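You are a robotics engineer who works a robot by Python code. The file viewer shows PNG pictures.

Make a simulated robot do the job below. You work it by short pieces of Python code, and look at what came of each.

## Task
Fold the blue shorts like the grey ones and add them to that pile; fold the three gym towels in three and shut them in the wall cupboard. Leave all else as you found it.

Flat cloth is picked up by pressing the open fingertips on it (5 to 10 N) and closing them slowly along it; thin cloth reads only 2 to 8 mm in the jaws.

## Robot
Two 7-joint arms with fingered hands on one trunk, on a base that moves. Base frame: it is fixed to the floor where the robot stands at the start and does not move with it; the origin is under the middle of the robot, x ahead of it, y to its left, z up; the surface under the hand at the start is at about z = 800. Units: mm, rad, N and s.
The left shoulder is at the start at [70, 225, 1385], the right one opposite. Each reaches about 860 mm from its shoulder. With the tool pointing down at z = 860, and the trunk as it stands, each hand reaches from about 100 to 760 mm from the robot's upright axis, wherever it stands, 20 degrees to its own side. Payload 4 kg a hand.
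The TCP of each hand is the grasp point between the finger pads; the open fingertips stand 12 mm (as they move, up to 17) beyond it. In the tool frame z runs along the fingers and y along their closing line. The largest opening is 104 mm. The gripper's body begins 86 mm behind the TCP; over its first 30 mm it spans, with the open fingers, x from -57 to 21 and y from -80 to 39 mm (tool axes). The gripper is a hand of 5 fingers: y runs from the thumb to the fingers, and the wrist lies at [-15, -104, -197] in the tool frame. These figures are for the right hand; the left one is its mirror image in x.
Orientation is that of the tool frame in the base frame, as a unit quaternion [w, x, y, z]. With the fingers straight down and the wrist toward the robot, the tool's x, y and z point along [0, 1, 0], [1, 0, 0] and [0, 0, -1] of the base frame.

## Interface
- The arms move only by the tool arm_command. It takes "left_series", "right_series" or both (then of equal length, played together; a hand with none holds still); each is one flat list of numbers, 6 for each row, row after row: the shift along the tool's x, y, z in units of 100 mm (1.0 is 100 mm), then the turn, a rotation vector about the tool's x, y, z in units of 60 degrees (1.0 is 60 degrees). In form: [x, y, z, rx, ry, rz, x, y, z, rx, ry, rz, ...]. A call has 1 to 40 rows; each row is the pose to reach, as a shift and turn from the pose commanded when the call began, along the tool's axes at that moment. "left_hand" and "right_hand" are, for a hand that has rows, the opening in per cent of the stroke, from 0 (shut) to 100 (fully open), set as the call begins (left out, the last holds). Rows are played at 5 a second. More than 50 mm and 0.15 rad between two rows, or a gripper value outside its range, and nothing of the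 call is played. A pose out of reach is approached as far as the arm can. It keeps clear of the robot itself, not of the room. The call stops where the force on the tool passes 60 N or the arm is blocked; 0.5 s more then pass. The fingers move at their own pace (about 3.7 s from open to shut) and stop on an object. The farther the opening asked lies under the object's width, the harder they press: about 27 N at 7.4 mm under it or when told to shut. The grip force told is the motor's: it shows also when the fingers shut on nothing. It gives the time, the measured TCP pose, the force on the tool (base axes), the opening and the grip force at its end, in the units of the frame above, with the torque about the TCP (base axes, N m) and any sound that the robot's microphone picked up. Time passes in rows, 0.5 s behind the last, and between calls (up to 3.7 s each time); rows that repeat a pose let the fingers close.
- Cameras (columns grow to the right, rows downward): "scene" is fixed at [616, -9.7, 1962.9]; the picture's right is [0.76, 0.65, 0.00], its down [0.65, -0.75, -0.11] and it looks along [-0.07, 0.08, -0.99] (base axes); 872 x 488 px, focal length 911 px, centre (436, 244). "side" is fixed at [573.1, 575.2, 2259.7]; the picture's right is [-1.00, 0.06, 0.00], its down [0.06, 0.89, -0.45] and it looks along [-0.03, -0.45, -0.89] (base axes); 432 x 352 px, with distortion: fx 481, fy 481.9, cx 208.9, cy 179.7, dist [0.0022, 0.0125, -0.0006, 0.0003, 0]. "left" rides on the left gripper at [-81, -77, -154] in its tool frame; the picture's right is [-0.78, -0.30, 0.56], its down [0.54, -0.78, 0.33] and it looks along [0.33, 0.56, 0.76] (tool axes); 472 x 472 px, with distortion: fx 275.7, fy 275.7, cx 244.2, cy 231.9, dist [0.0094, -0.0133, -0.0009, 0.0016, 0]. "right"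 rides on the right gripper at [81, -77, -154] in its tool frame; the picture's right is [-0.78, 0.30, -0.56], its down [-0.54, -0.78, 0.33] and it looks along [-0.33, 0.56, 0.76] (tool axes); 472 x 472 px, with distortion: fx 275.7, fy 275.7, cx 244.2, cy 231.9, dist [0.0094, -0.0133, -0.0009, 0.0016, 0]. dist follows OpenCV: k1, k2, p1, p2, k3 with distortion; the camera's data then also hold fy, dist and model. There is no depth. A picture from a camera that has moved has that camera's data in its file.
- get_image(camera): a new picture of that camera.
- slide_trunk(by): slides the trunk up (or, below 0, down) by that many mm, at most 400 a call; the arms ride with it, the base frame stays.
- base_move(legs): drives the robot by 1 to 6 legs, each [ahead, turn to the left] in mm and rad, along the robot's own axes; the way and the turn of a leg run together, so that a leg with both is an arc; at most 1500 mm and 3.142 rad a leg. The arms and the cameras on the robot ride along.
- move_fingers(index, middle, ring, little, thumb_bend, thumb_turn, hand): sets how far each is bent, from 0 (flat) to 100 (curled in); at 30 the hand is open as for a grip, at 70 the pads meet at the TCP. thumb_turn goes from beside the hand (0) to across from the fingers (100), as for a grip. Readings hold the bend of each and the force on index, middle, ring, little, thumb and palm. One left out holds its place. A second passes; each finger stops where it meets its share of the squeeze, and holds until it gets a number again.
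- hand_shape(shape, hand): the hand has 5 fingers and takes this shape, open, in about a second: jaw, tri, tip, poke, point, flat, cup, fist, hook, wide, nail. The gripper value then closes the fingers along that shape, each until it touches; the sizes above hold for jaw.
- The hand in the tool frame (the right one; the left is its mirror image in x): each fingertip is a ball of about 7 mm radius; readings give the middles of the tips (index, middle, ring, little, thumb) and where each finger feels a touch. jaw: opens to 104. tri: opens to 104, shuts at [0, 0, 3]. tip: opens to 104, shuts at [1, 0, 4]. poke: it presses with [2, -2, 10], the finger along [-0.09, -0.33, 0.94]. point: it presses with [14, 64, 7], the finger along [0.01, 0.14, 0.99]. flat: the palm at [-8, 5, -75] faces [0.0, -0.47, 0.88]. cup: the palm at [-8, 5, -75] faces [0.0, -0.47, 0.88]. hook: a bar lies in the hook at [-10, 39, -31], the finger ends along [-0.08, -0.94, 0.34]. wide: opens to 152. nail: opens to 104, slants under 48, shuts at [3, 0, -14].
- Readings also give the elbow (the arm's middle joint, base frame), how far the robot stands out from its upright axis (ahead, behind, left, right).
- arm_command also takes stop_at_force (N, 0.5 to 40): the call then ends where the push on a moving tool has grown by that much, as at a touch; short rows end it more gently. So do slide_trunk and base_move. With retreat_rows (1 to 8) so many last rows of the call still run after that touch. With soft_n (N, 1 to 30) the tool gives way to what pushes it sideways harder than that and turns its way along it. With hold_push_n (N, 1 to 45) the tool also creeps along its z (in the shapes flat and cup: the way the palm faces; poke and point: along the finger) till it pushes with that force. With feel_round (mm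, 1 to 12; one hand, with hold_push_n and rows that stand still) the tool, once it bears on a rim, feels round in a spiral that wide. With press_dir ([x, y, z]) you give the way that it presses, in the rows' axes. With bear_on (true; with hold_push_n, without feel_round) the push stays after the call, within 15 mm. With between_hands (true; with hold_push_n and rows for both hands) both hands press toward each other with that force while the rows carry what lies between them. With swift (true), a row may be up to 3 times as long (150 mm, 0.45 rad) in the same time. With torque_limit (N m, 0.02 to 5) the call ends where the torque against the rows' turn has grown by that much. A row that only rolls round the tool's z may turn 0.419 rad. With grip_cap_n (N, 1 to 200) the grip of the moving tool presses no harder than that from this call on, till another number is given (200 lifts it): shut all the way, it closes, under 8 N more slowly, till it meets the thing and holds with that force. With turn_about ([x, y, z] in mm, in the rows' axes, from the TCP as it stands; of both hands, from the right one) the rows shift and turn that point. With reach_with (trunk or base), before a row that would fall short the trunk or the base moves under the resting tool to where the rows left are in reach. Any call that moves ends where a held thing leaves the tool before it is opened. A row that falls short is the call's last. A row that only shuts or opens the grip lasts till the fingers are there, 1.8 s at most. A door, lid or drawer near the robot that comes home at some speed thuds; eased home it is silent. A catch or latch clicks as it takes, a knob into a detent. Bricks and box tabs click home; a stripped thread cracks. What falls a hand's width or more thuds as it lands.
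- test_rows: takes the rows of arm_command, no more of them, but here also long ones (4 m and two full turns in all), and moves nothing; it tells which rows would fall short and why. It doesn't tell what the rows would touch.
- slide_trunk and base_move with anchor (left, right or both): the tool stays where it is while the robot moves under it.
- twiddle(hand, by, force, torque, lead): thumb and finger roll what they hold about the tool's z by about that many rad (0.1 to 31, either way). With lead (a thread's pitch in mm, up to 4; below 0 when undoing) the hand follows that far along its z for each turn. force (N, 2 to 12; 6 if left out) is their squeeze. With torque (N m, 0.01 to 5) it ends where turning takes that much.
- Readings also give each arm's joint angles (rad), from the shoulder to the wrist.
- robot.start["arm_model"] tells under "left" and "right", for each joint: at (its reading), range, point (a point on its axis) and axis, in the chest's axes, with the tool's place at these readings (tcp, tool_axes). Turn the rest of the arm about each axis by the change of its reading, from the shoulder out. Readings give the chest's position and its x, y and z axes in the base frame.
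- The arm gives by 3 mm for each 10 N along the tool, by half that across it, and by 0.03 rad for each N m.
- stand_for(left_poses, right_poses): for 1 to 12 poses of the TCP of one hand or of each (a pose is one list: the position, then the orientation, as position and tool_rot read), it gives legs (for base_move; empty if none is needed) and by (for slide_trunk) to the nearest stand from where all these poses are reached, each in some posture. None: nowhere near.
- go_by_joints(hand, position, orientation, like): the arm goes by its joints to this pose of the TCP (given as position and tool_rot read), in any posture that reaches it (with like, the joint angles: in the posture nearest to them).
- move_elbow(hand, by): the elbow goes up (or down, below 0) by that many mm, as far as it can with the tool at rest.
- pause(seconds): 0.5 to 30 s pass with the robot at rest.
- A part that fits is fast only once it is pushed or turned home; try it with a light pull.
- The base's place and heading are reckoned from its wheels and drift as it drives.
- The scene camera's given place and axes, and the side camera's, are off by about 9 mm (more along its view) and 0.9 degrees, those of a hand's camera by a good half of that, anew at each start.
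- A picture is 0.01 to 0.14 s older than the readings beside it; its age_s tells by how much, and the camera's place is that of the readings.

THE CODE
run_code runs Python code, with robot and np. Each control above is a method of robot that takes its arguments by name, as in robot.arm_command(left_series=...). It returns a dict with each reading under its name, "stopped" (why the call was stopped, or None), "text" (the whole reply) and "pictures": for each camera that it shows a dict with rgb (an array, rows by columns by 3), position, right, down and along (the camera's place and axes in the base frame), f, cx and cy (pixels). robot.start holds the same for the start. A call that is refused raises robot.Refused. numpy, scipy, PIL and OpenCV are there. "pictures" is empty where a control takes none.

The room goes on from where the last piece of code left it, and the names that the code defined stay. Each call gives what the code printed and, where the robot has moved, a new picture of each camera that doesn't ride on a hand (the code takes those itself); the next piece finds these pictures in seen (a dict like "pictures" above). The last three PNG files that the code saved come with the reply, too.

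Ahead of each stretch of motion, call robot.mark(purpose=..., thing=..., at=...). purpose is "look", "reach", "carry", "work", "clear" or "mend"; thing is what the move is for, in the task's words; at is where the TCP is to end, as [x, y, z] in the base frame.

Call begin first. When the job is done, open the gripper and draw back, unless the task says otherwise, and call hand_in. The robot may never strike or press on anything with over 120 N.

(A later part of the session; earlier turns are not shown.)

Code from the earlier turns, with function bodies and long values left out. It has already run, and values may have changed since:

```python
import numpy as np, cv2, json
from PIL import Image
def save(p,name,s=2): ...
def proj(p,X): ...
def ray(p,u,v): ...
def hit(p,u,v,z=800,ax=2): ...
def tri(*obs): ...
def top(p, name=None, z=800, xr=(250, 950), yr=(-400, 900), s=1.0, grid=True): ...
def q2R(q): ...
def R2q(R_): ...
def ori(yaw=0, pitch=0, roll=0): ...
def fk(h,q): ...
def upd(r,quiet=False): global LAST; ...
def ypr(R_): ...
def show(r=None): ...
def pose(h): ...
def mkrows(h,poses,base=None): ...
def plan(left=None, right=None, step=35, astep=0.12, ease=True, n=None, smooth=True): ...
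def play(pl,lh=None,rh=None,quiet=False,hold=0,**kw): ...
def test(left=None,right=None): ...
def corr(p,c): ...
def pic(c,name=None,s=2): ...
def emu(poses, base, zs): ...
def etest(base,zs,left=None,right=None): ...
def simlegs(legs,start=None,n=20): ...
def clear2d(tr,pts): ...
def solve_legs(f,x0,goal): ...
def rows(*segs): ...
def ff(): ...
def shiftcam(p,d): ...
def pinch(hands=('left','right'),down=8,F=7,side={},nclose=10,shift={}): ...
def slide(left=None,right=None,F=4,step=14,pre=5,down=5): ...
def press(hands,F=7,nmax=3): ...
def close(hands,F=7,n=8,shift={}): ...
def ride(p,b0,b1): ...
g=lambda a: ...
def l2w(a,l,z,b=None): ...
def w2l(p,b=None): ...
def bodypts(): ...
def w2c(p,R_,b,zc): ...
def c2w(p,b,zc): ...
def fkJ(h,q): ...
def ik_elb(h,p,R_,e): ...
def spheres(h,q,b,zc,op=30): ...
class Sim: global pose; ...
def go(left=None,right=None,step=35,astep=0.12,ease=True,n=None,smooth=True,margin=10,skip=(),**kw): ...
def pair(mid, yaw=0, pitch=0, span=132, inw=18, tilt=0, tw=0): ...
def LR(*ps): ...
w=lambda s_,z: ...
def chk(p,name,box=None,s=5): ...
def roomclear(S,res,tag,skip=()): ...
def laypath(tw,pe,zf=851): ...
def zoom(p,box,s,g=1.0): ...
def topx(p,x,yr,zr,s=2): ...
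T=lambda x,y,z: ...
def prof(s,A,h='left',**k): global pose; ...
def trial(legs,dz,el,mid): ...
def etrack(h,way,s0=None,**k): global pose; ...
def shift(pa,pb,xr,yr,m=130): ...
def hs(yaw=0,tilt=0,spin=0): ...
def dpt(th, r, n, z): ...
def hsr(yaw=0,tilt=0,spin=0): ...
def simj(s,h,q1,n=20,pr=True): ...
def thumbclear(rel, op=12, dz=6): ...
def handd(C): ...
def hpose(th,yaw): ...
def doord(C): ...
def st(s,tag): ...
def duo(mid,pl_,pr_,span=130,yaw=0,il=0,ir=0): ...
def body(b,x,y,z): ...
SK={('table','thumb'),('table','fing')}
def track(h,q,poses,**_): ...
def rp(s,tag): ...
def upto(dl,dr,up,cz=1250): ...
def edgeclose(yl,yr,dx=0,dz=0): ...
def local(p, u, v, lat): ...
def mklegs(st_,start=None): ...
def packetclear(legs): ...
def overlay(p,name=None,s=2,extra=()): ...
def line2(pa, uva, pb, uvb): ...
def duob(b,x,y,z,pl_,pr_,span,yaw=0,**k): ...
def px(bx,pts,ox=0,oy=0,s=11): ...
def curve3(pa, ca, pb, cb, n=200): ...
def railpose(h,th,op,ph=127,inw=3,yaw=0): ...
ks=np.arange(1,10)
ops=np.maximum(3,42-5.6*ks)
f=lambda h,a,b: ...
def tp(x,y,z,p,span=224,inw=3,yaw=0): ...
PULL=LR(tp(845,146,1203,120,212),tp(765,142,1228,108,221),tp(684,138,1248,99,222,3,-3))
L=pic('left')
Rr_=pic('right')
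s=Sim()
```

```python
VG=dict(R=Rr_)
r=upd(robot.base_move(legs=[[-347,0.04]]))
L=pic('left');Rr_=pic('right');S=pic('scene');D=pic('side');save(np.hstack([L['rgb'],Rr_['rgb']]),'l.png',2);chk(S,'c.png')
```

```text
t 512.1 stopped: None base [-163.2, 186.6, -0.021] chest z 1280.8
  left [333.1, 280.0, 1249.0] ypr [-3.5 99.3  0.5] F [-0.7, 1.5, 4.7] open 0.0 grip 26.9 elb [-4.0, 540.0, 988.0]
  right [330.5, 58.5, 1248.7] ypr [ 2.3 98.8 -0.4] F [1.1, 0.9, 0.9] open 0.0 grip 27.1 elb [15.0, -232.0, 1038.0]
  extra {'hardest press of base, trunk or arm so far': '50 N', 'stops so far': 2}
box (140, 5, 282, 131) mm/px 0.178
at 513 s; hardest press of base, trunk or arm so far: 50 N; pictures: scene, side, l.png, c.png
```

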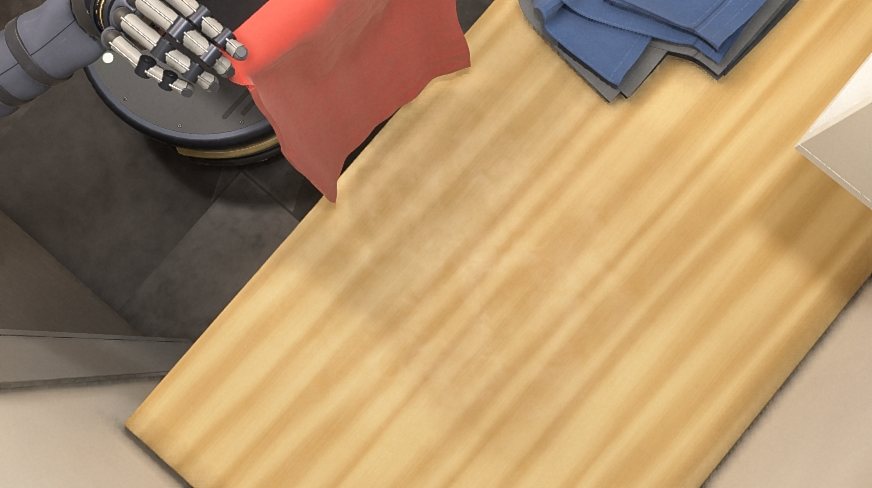

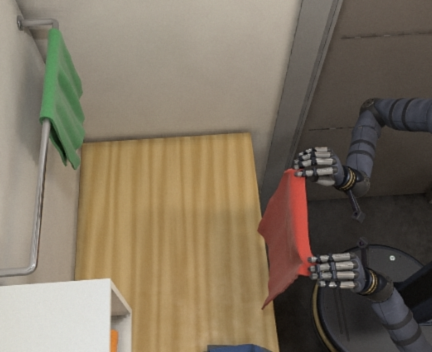

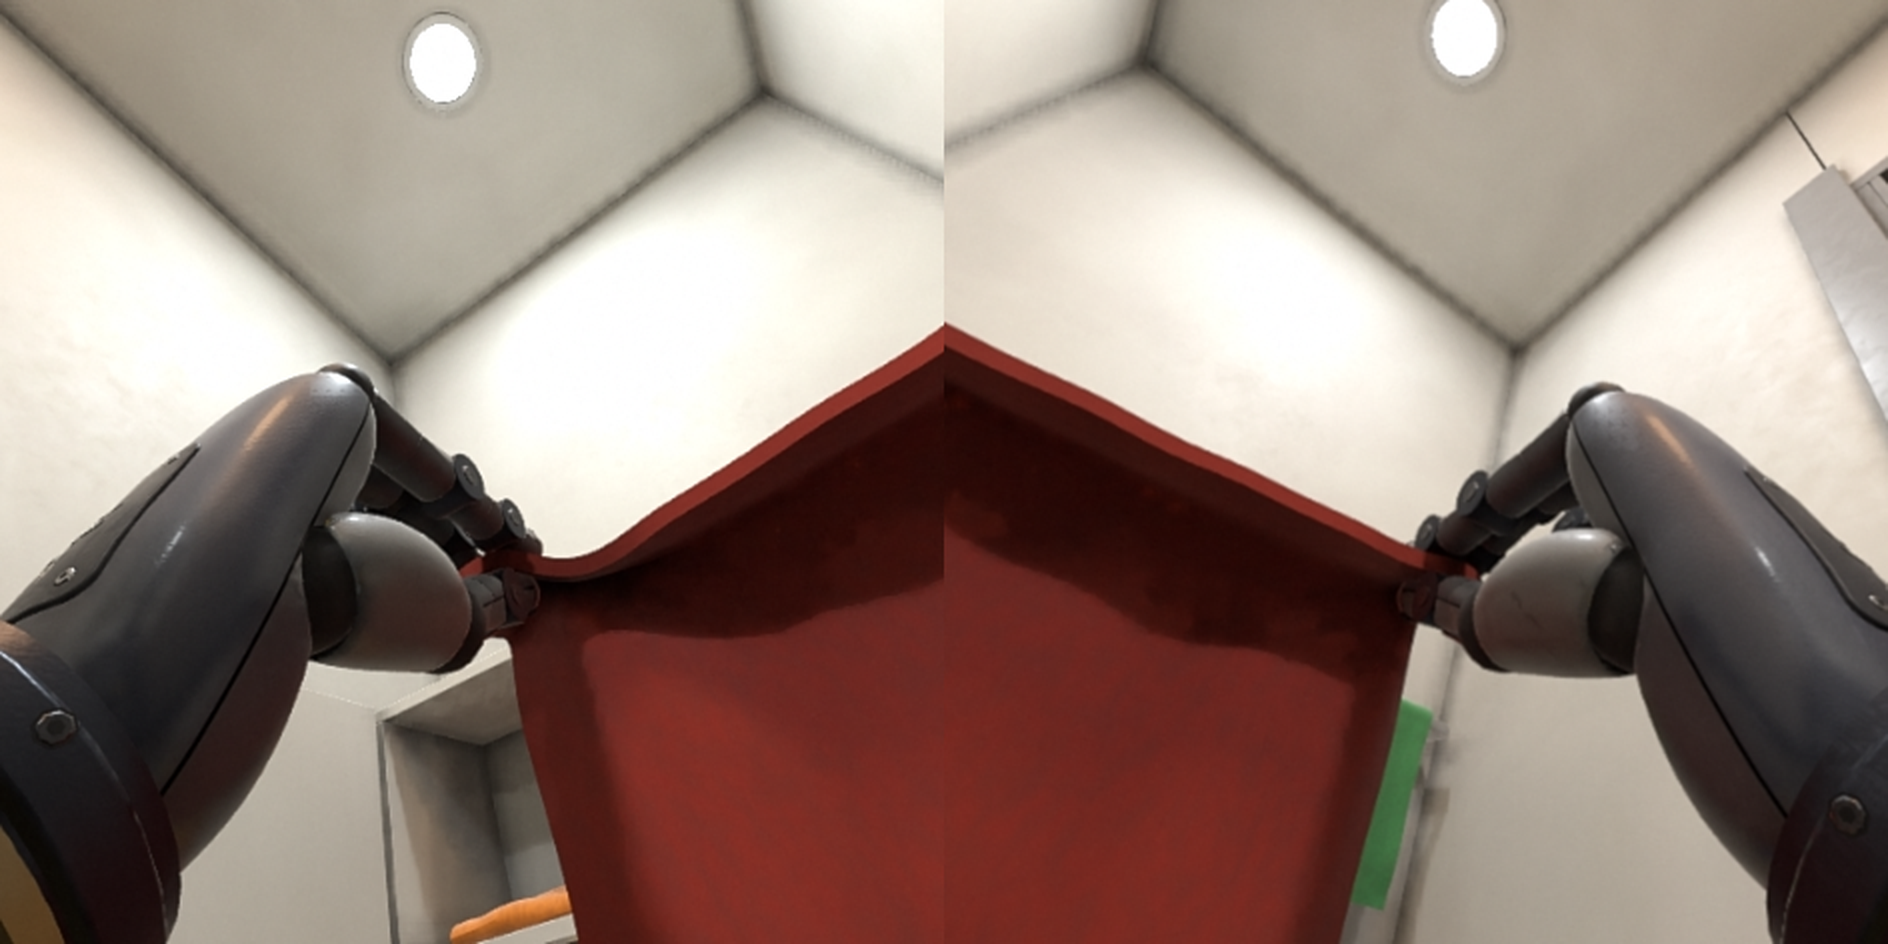

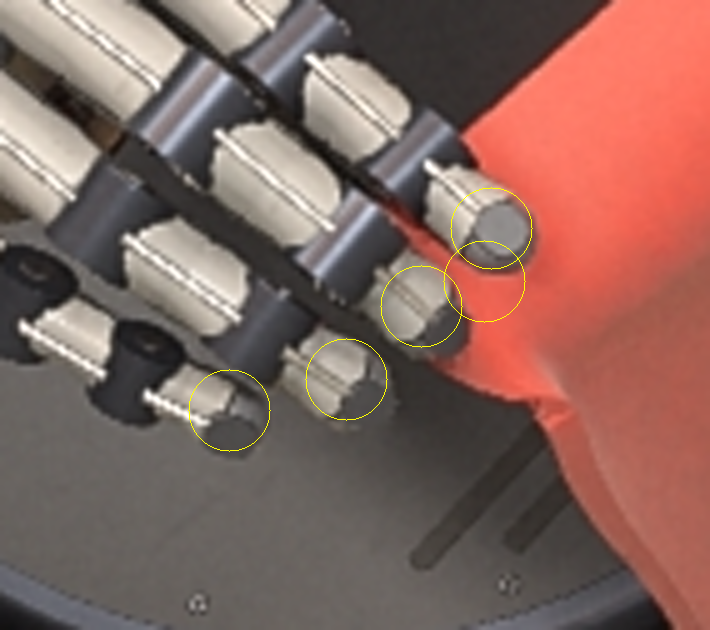

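```python
OFF=np.array([-1.,0.5,0])
S=pic('scene');D=pic('side')
Image.fromarray(np.hstack([cv2.resize(zoom(S,(230,0,490,220),4),(1040,880)),zoom(D,(240,160,330,320),5.5)])).save('b.png')
print(tri((S,470,66),(D,263,308)),tri((S,335,203),(D,258,231)))
print([hit(S,u,v,820) for u,v in((470,66),(440,76),(420,92),(380,124),(345,160),(337,185),(335,203))])
```

```text
(array([404.4, 285.8, 836.2]), [3.2, 3.2]) (array([389.2,  42.1, 821.3]), [2.2, 2.2])
[array([404.7, 290.3, 820. ]), array([384., 255., 820.]), array([378.3, 222.2, 820. ]), array([367. , 156.9, 820. ]), array([364. ,  92.4, 820. ]), array([377.7,  61.5, 820. ]), array([391.1,  42.4, 820. ])]
at 517 s; hardest press of base, trunk or arm so far: 50 N; pictures: b.png
```

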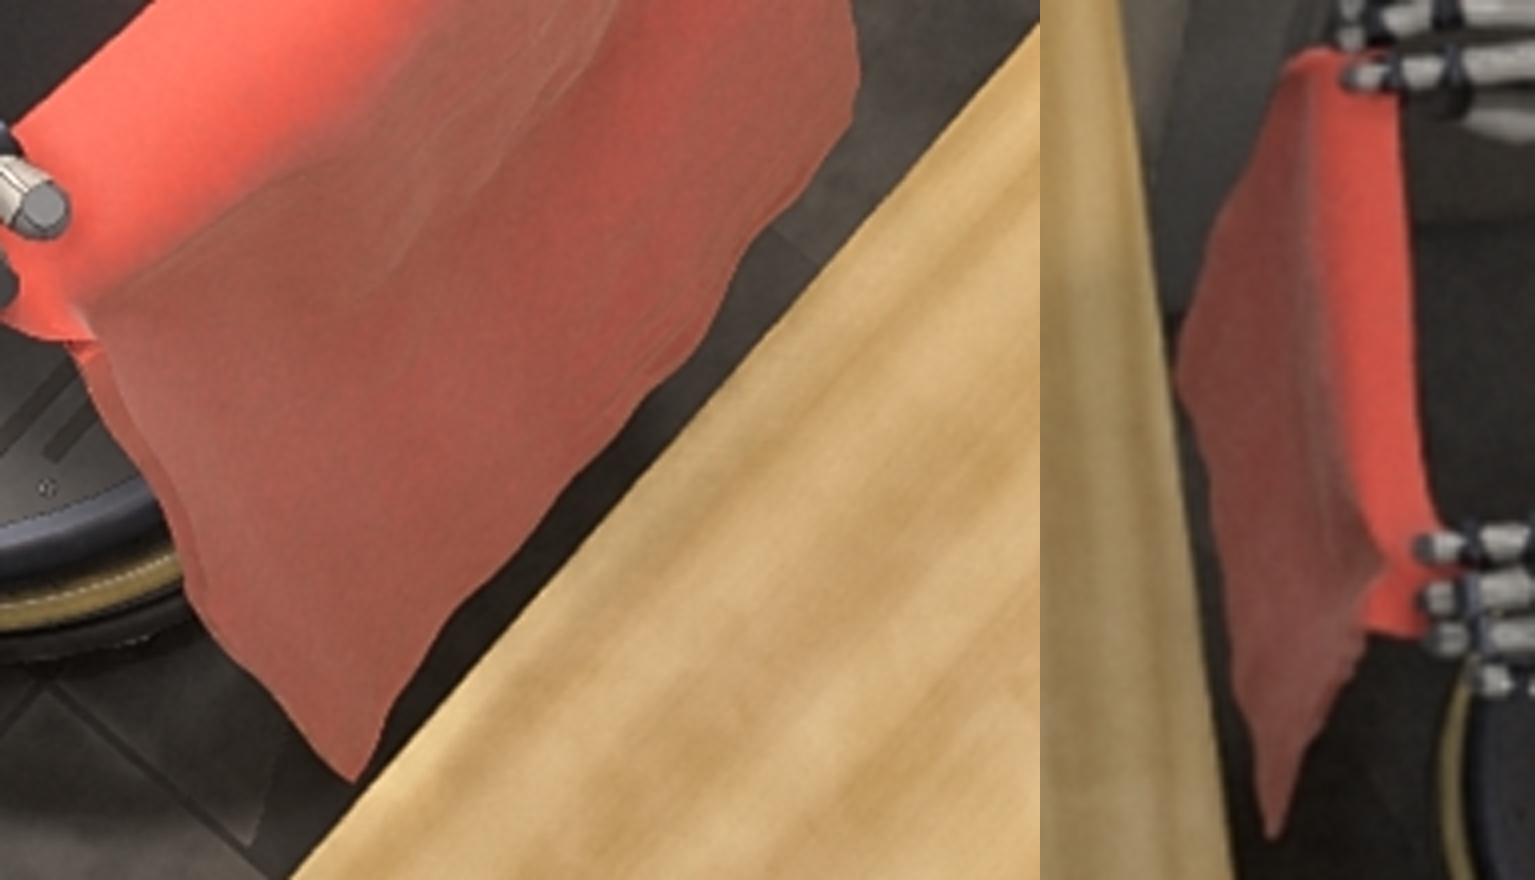

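```python
print(tri((S,443.3,29),(D,281.9,312.2)),tri((S,318,195.3),(D,264.2,227.1)))
S=pic('scene');D=pic('side')
Image.fromarray(np.hstack([cv2.resize(zoom(S,(230,0,490,220),4),(1040,880)),zoom(D,(240,160,330,320),5.5)])).save('b.png')
```

```text
(array([348.9, 301. , 835.5]), [1.1, 1.1]) (array([369.4,  34.9, 833.7]), [1.7, 1.7])
at 519 s; hardest press of base, trunk or arm so far: 50 N; pictures: b.png
```

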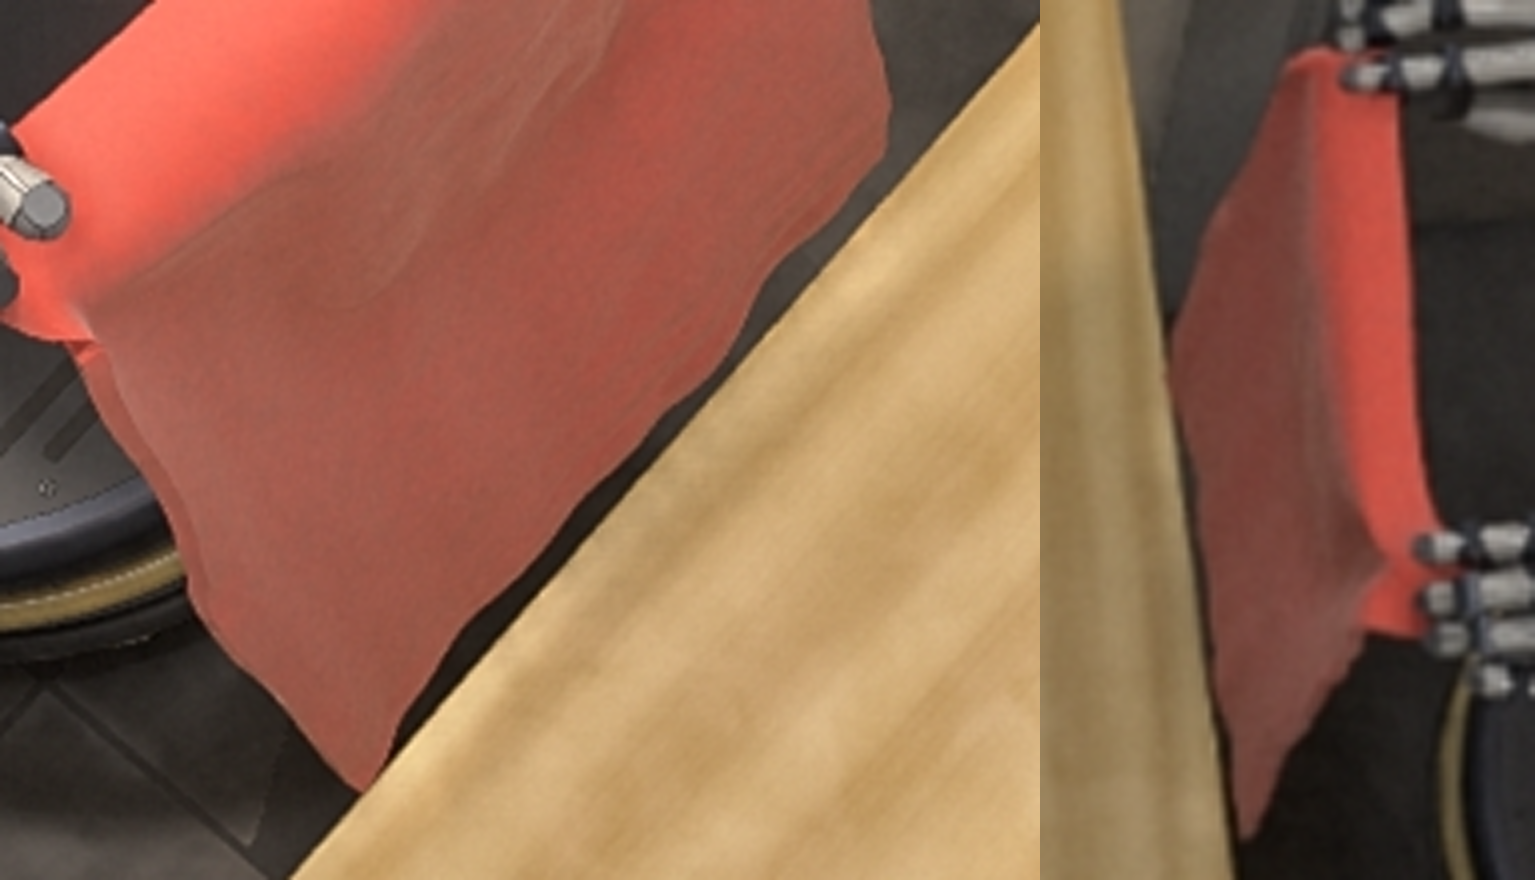

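```python
YT=165
A=LR(tp(318,168,1220,97,222),tp(322,YT,1178,94,222),tp(440,YT,1135,80,222),tp(530,YT,1090,68,222),tp(575,YT,1055,62,222))
s=Sim();s.skip=SK;prof(s,A,step=26);rp(s,'lay')
go(**A,skip=SK,step=26)
L=pic('left');Rr_=pic('right');S=pic('scene');D=pic('side');save(np.hstack([L['rgb'],Rr_['rgb']]),'l.png',2)
a=top(S,None,z=803,xr=(290,700),yr=(-50,380),s=2);b=top(D,None,z=803,xr=(290,700),yr=(-50,380),s=2);Image.fromarray(np.hstack([a,b])).save('a.png')
```

```text
elb y [542, 547, 544, 528, 511, 498, 487, 475] q6 [-0.82, -0.88, -0.87, -0.79, -0.72, -0.66, -0.62, -0.58]
   lay {} L [  96.  473. 1014.] R [ 107. -162. 1052.] q4 1.45 1.44 q6 -0.57 -0.67 []
t 522.5 stopped: None base [-163.1, 186.6, -0.023] chest z 1280.7
  left [575.8, 276.2, 1054.5] ypr [-2.9 62.1 -1.5] F [1.2, 0.5, 3.4] open 0.0 grip 26.7 elb [97.0, 473.0, 1013.0]
  right [575.3, 54.0, 1053.6] ypr [ 2.3 61.9  1.3] F [0.2, -0.5, 0.8] open 0.0 grip 26.8 elb [106.0, -159.0, 1050.0]
  extra {"left joints allow a turn about the tool's z of": [5.585, -0.873], "right joints allow a turn about the tool's z of": [1.92, -5.585], 'hardest press of base, trunk or arm so far': '50 N', 'stops so far': 2}
at 523 s; hardest press of base, trunk or arm so far: 50 N; pictures: scene, side, l.png, a.png
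```

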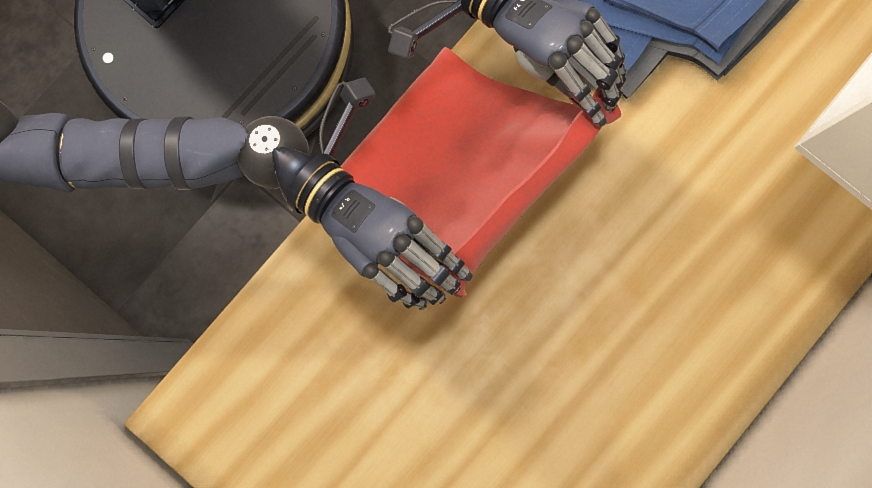

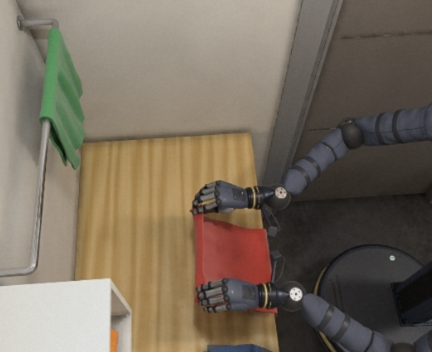

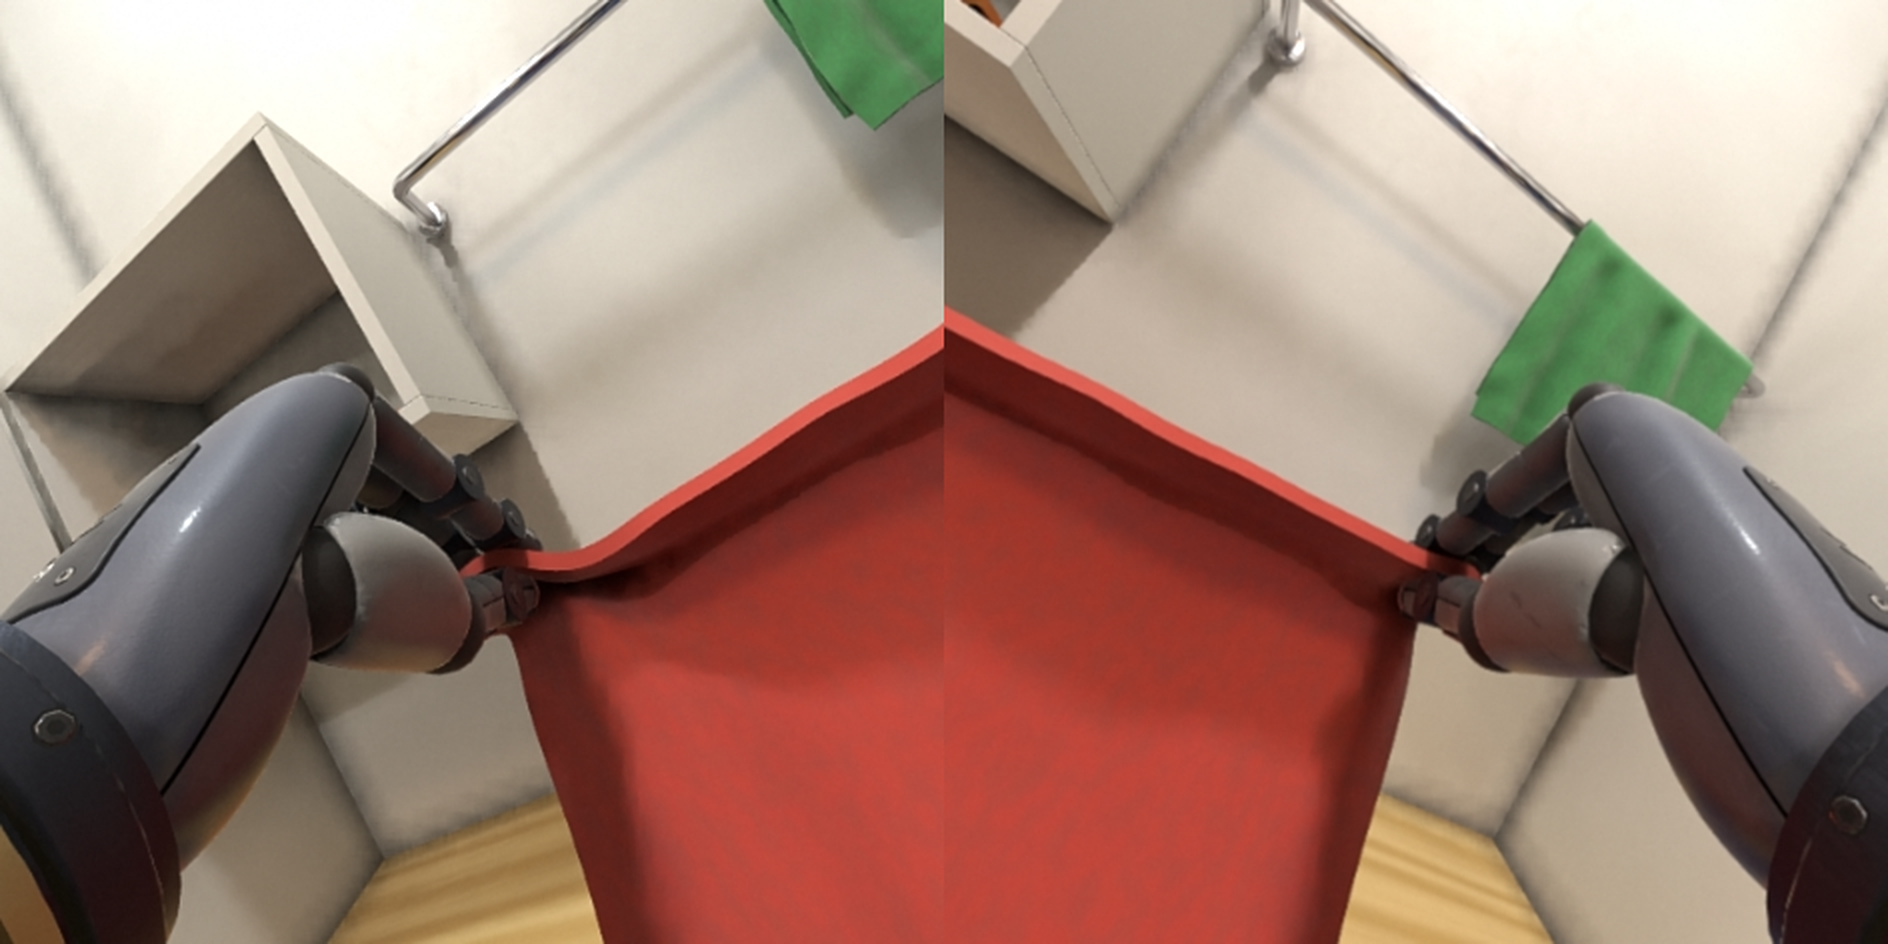

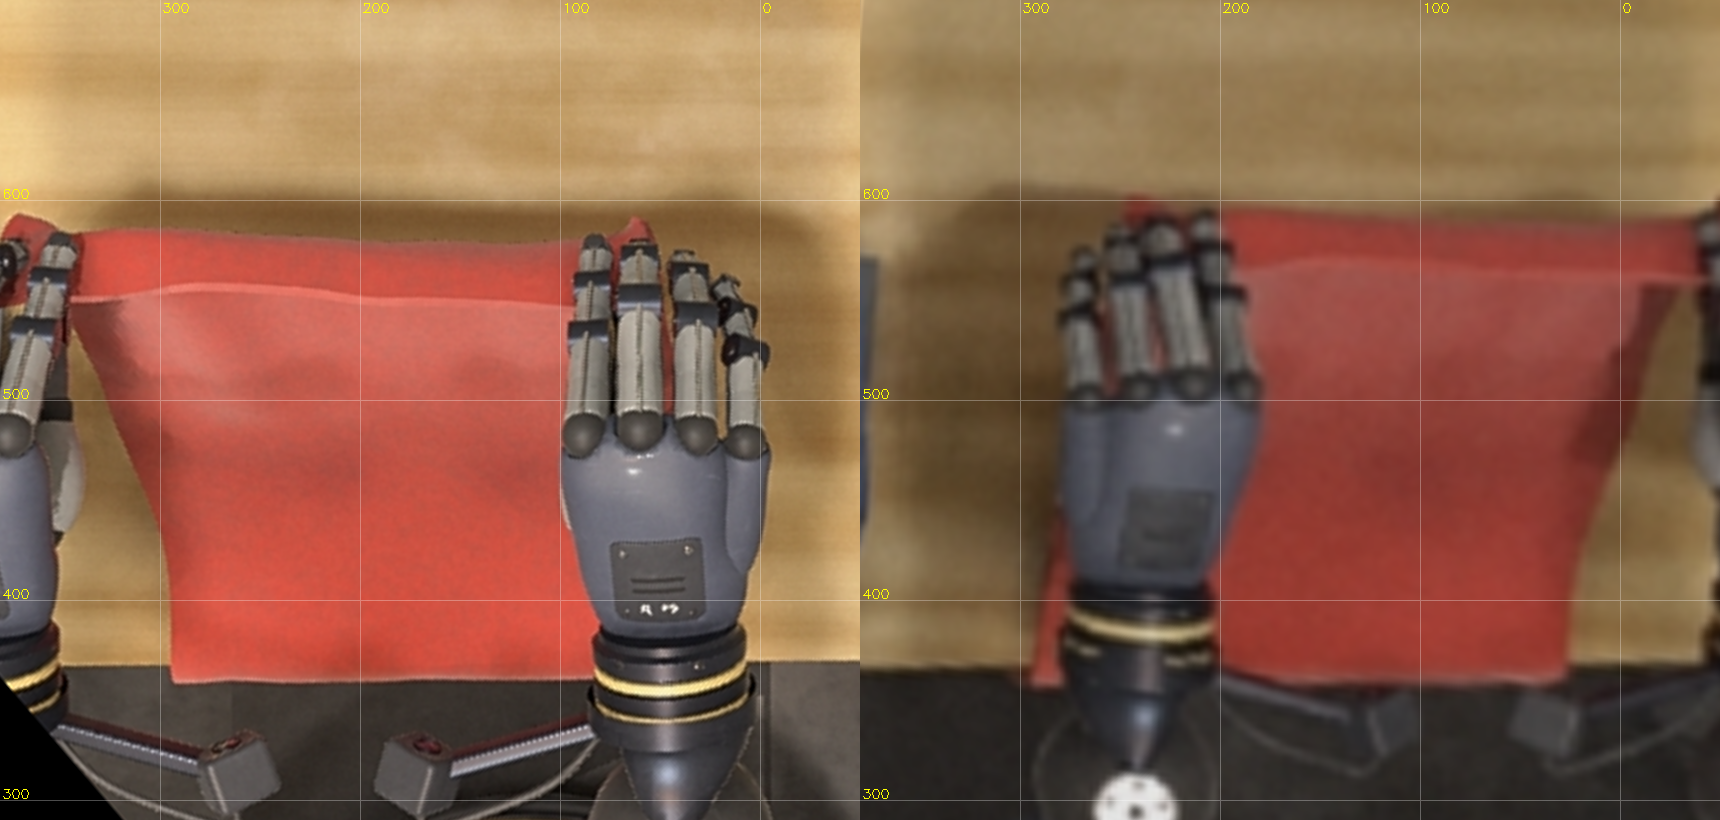

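```python
robot.mark(purpose='work',thing='red gym towel',at=[549,276,824])
A=LR(tp(625,YT,995,57,222),tp(662,YT,938,52,222),tp(648,YT,912,50,222),tp(605,YT,872,50,222),tp(565,YT,840,50,222),tp(550,YT,825,50,222))
s=Sim();s.skip=SK;prof(s,A,step=24);rp(s,'lay')
go(**A,skip=SK,step=24)
L=pic('left');Rr_=pic('right');S=pic('scene');D=pic('side');save(np.hstack([L['rgb'],Rr_['rgb']]),'l.png',2)
a=top(S,None,z=808,xr=(290,720),yr=(-50,380),s=2);b=top(D,None,z=808,xr=(290,720),yr=(-50,380),s=2);Image.fromarray(np.hstack([a,b])).save('a.png')
```

```text
elb y [468, 451, 431, 408, 410, 423, 434, 437] q6 [-0.55, -0.49, -0.44, -0.42, -0.44, -0.48, -0.54, -0.58]
   lay {'table': (29, 'l14', 'wrist')} L [  84.  438. 1000.] R [  91. -103. 1018.] q4 0.88 0.86 q6 -0.58 -0.62 []
t 526.5 stopped: None base [-163.1, 186.6, -0.023] chest z 1281.1
  left [547.5, 276.6, 824.7] ypr [-2.3 49.8 -1.9] F [1.4, 2.9, 3.0] open 0.0 grip 27.9 elb [83.0, 440.0, 1000.0]
  right [548.6, 54.1, 825.4] ypr [ 2.4 50.1  2.1] F [0.3, -0.7, -0.7] open 0.0 grip 27.0 elb [92.0, -106.0, 1019.0]
  extra {"left joints allow a turn about the tool's z of": [1.92, -1.047], "right joints allow a turn about the tool's z of": [2.618, -1.92], 'hardest press of base, trunk or arm so far': '50 N', 'stops so far': 2}
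at 526 s; hardest press of base, trunk or arm so far: 50 N; pictures: scene, side, l.png, a.png
```

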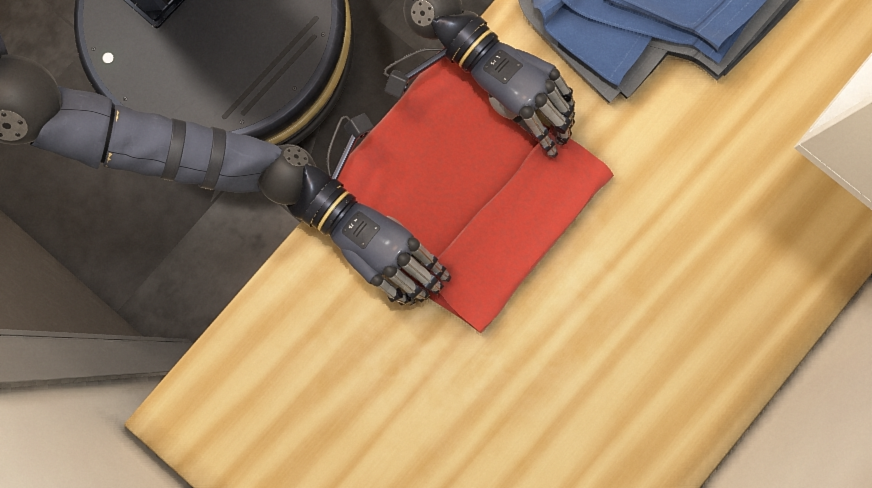

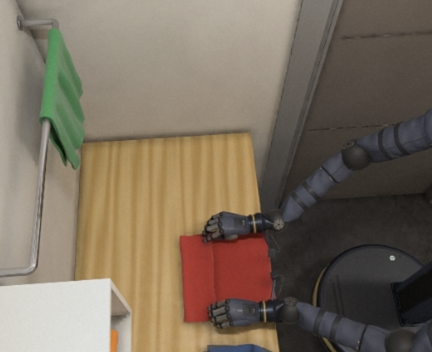

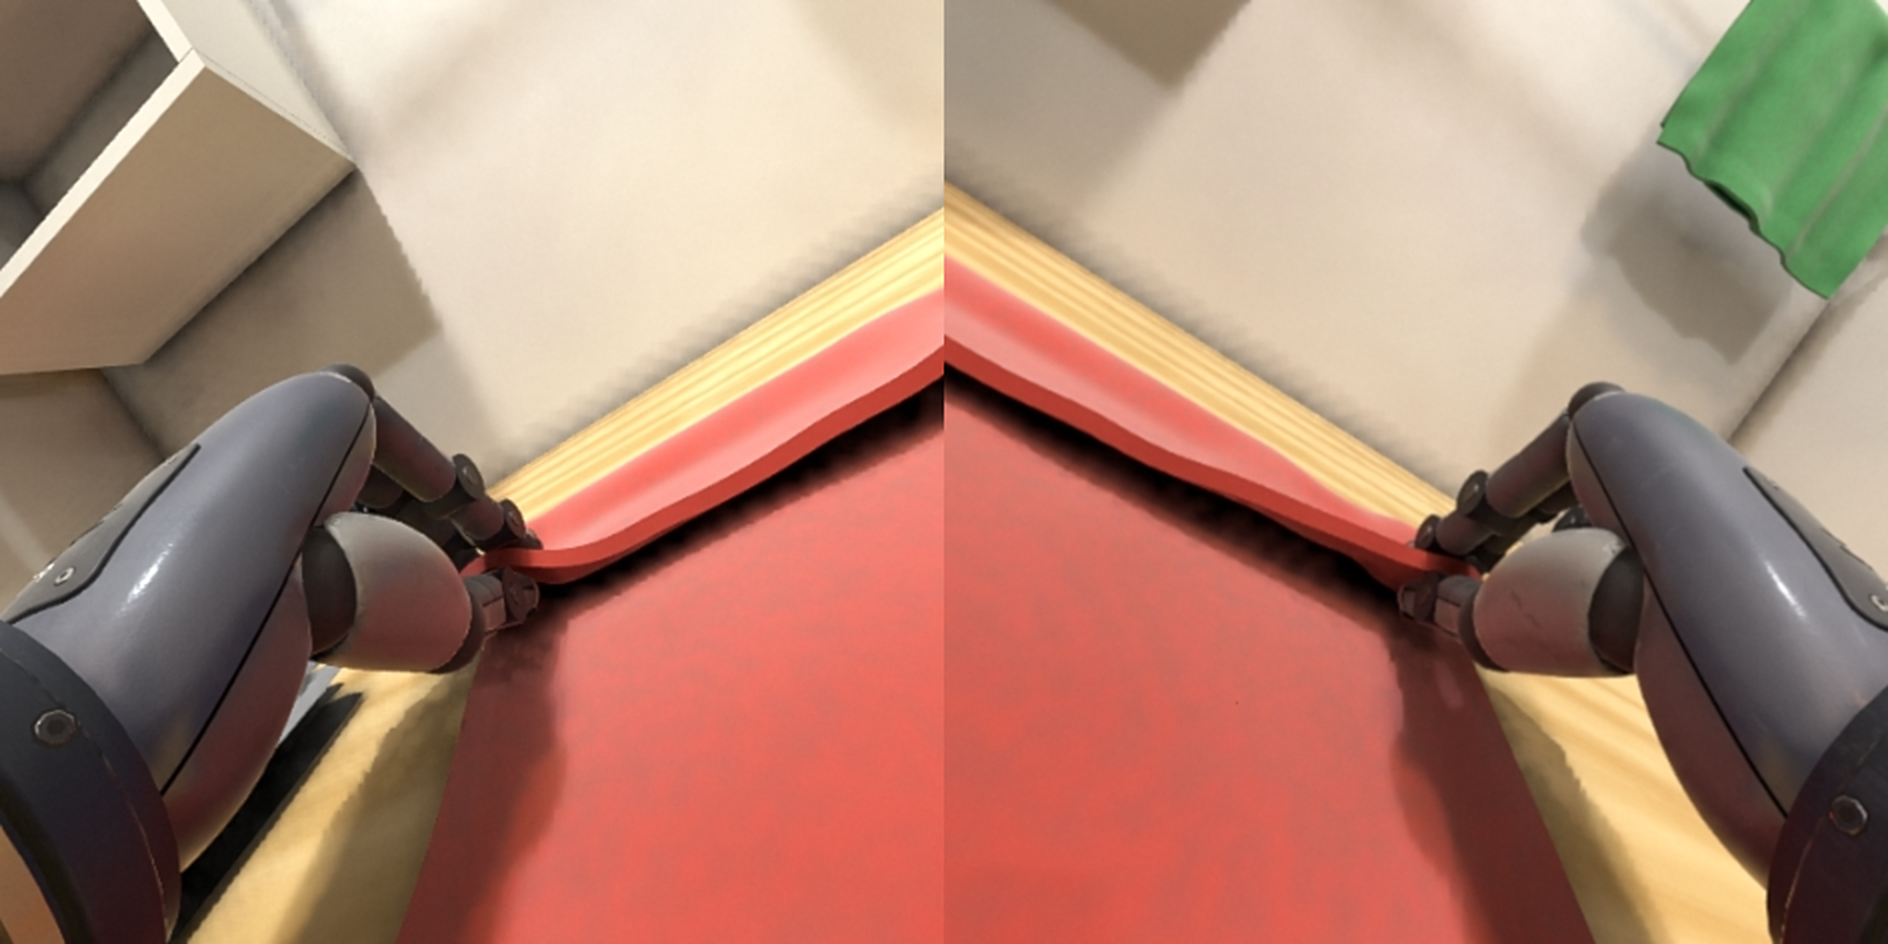

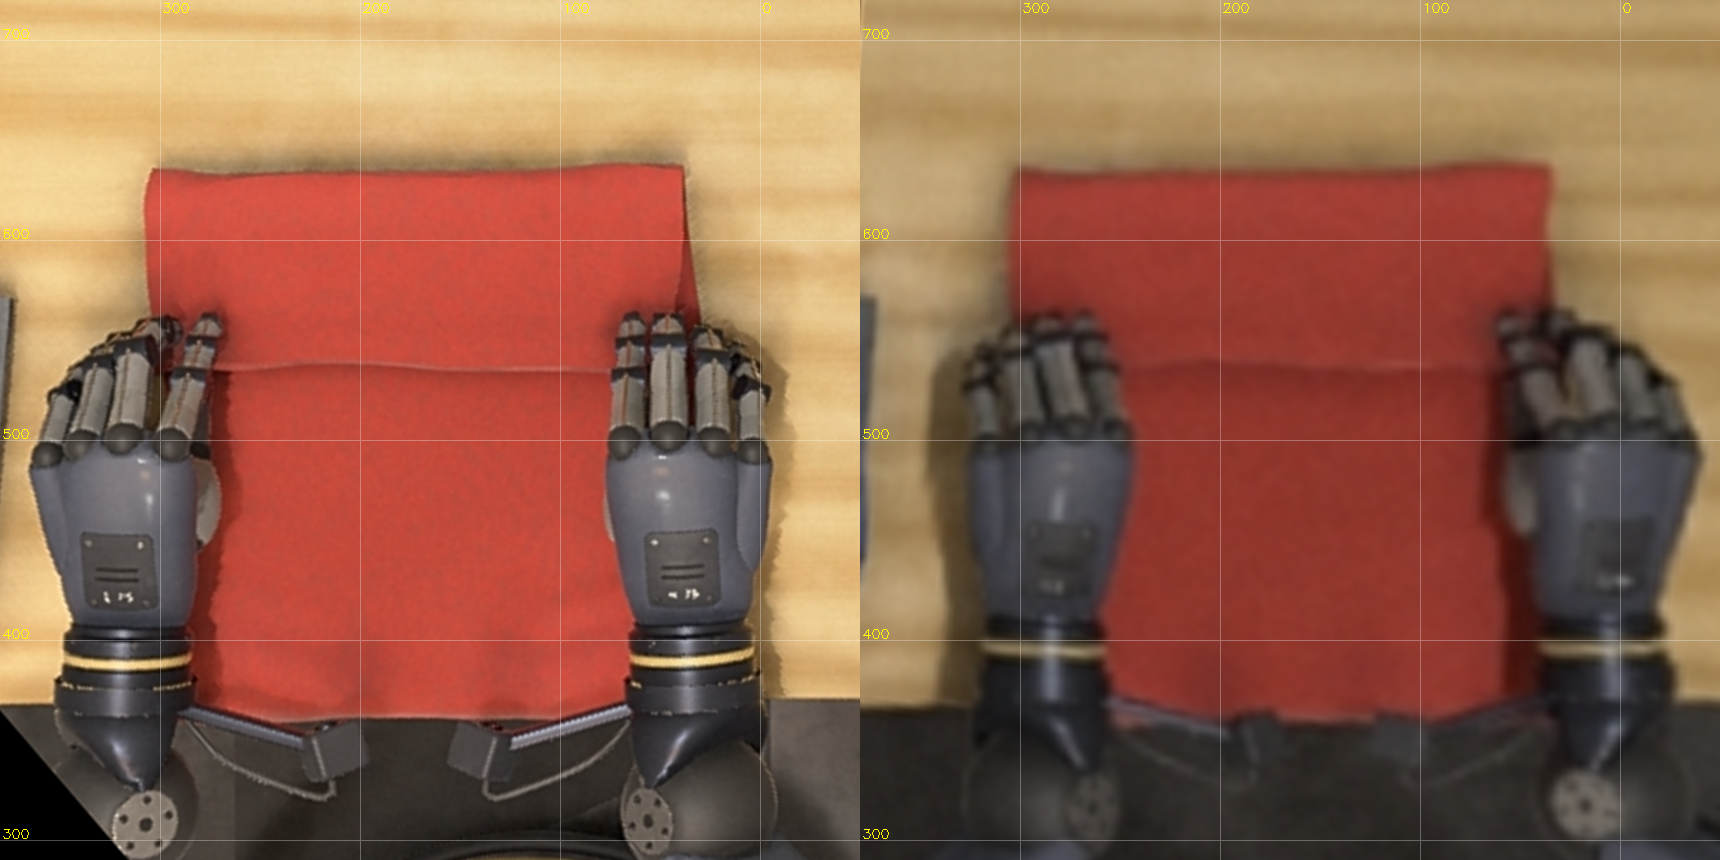

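```python
a=zoom(S,(420,270,520,345),9,.7);b=zoom(S,(545,115,645,190),9,.7);c=zoom(D,(170,220,245,335),8,.7)
im=np.zeros((1350,1500,3),np.uint8);im[:675,:900]=a;im[675:,:900]=b;im[:920,900:]=c;Image.fromarray(im).save('a.png')
print('far corners',tri((S,481,331),(D,179.5,236.5)),tri((S,613,175),(D,184.5,322)))
for u,v in((540,520),(620,465),(760,385),(920,298)): print('L silhouette',hit(L,u/2,v/2,622,0),hit(L,u/2,v/2,600,0))
for u,v in((20,268),(200,380),(330,460),(420,512)): print('R silhouette',hit(Rr_,u/2,v/2,622,0),hit(Rr_,u/2,v/2,600,0))
print('hem',hit(L,760/2,455/2,535,0),hit(Rr_,200/2,442/2,535,0))
```

```text
far corners (array([636.6,  40.5, 814.1]), [0.1, 0.1]) (array([634.3, 304. , 805.6]), [1.5, 1.5])
L silhouette [622.  277.6 814.8] [600.  271.2 819.8]
L silhouette [622.  232.6 818.1] [600.  230.3 822.7]
L silhouette [622.  167.8 817.2] [600.  171.2 821.9]
L silhouette [622.  105.7 814.9] [600.  114.7 819.8]
R silhouette [622.  250.4 816.3] [600.  239.7 821. ]
R silhouette [622.  177.9 814.1] [600.  173.6 819. ]
R silhouette [622.  116.5 812.4] [600.  117.6 817.4]
R silhouette [622.   68.9 812.4] [600.   74.2 817.4]
hem [535.  190.5 819.2] [535.  153.  818.3]
at 526 s; hardest press of base, trunk or arm so far: 50 N; pictures: a.png
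```

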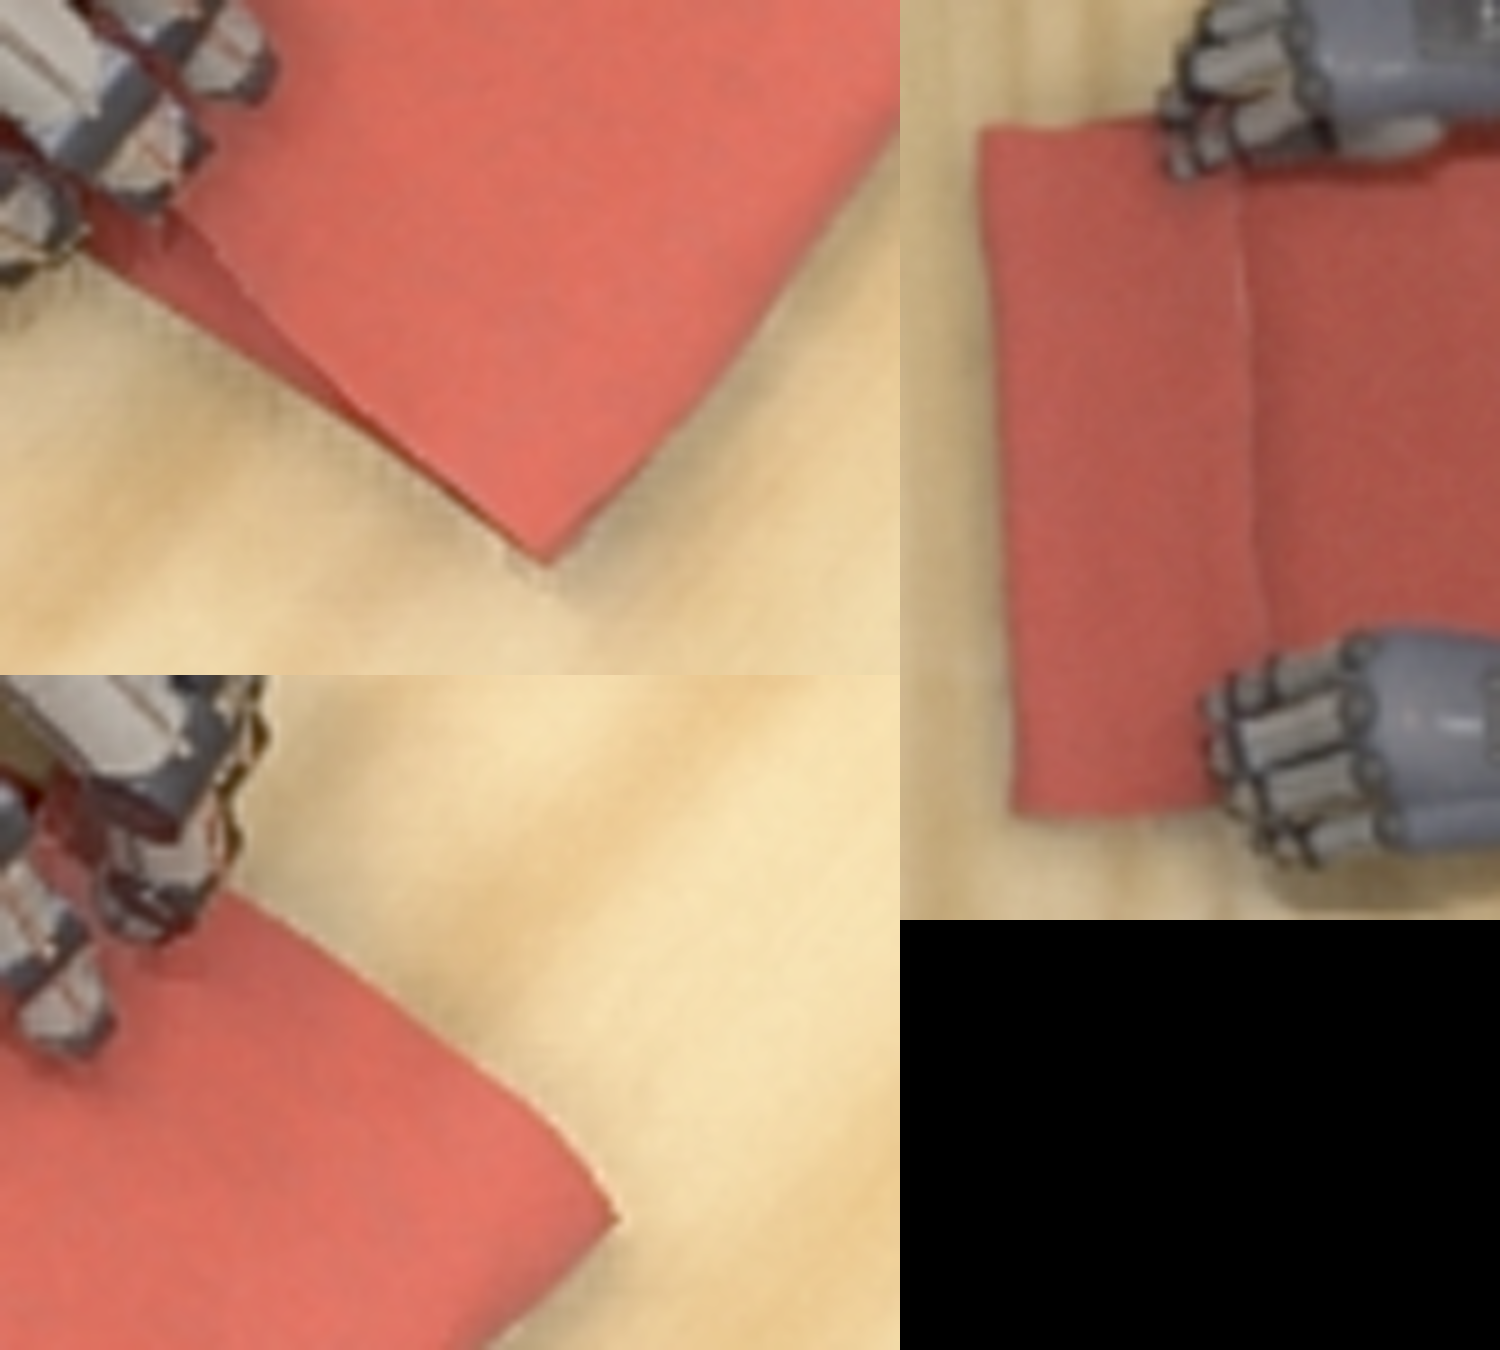

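```python
robot.mark(purpose='work',thing='red gym towel',at=[598,276,815])
upd(robot.slide_trunk(by=-70,anchor='both'),True)
A=LR(tp(550,YT,814.5,49,222),tp(556,YT,814,49,222),tp(598,YT,814,47,222))
pl=plan(**LR(tp(550,YT,814.5,49,222)),n=2);pl2={h:[tp(550+d,YT,814,49-d*.04,222)[i] for d in(3,10,19,29,38,45,48)] for i,h in enumerate(('left','right'))}
play({h:pl[h]+pl2[h] for h in pl})
S=pic('scene');D=pic('side')
a=top(S,None,z=806,xr=(290,720),yr=(-50,380),s=2);b=top(D,None,z=806,xr=(290,720),yr=(-50,380),s=2);Image.fromarray(np.hstack([a,b])).save('a.png')
```

```text
t 530.4 stopped: None base [-163.1, 186.6, -0.023] chest z 1213.5
  left [595.9, 276.5, 818.3] ypr [-2.2 47.8 -2. ] F [-2.0, 2.1, 8.7] open 0.0 grip 27.1 elb [111.0, 432.0, 950.0]
  right [595.2, 56.3, 817.9] ypr [ 2.3 47.3  1.9] F [-2.4, -1.4, 6.8] open 0.0 grip 26.8 elb [118.0, -102.0, 971.0]
  extra {"left joints allow a turn about the tool's z of": [1.396, -1.047], "right joints allow a turn about the tool's z of": [2.094, -1.222], 'hardest press of base, trunk or arm so far': '50 N', 'stops so far': 2}
at 530 s; hardest press of base, trunk or arm so far: 50 N; pictures: scene, side, a.png
```

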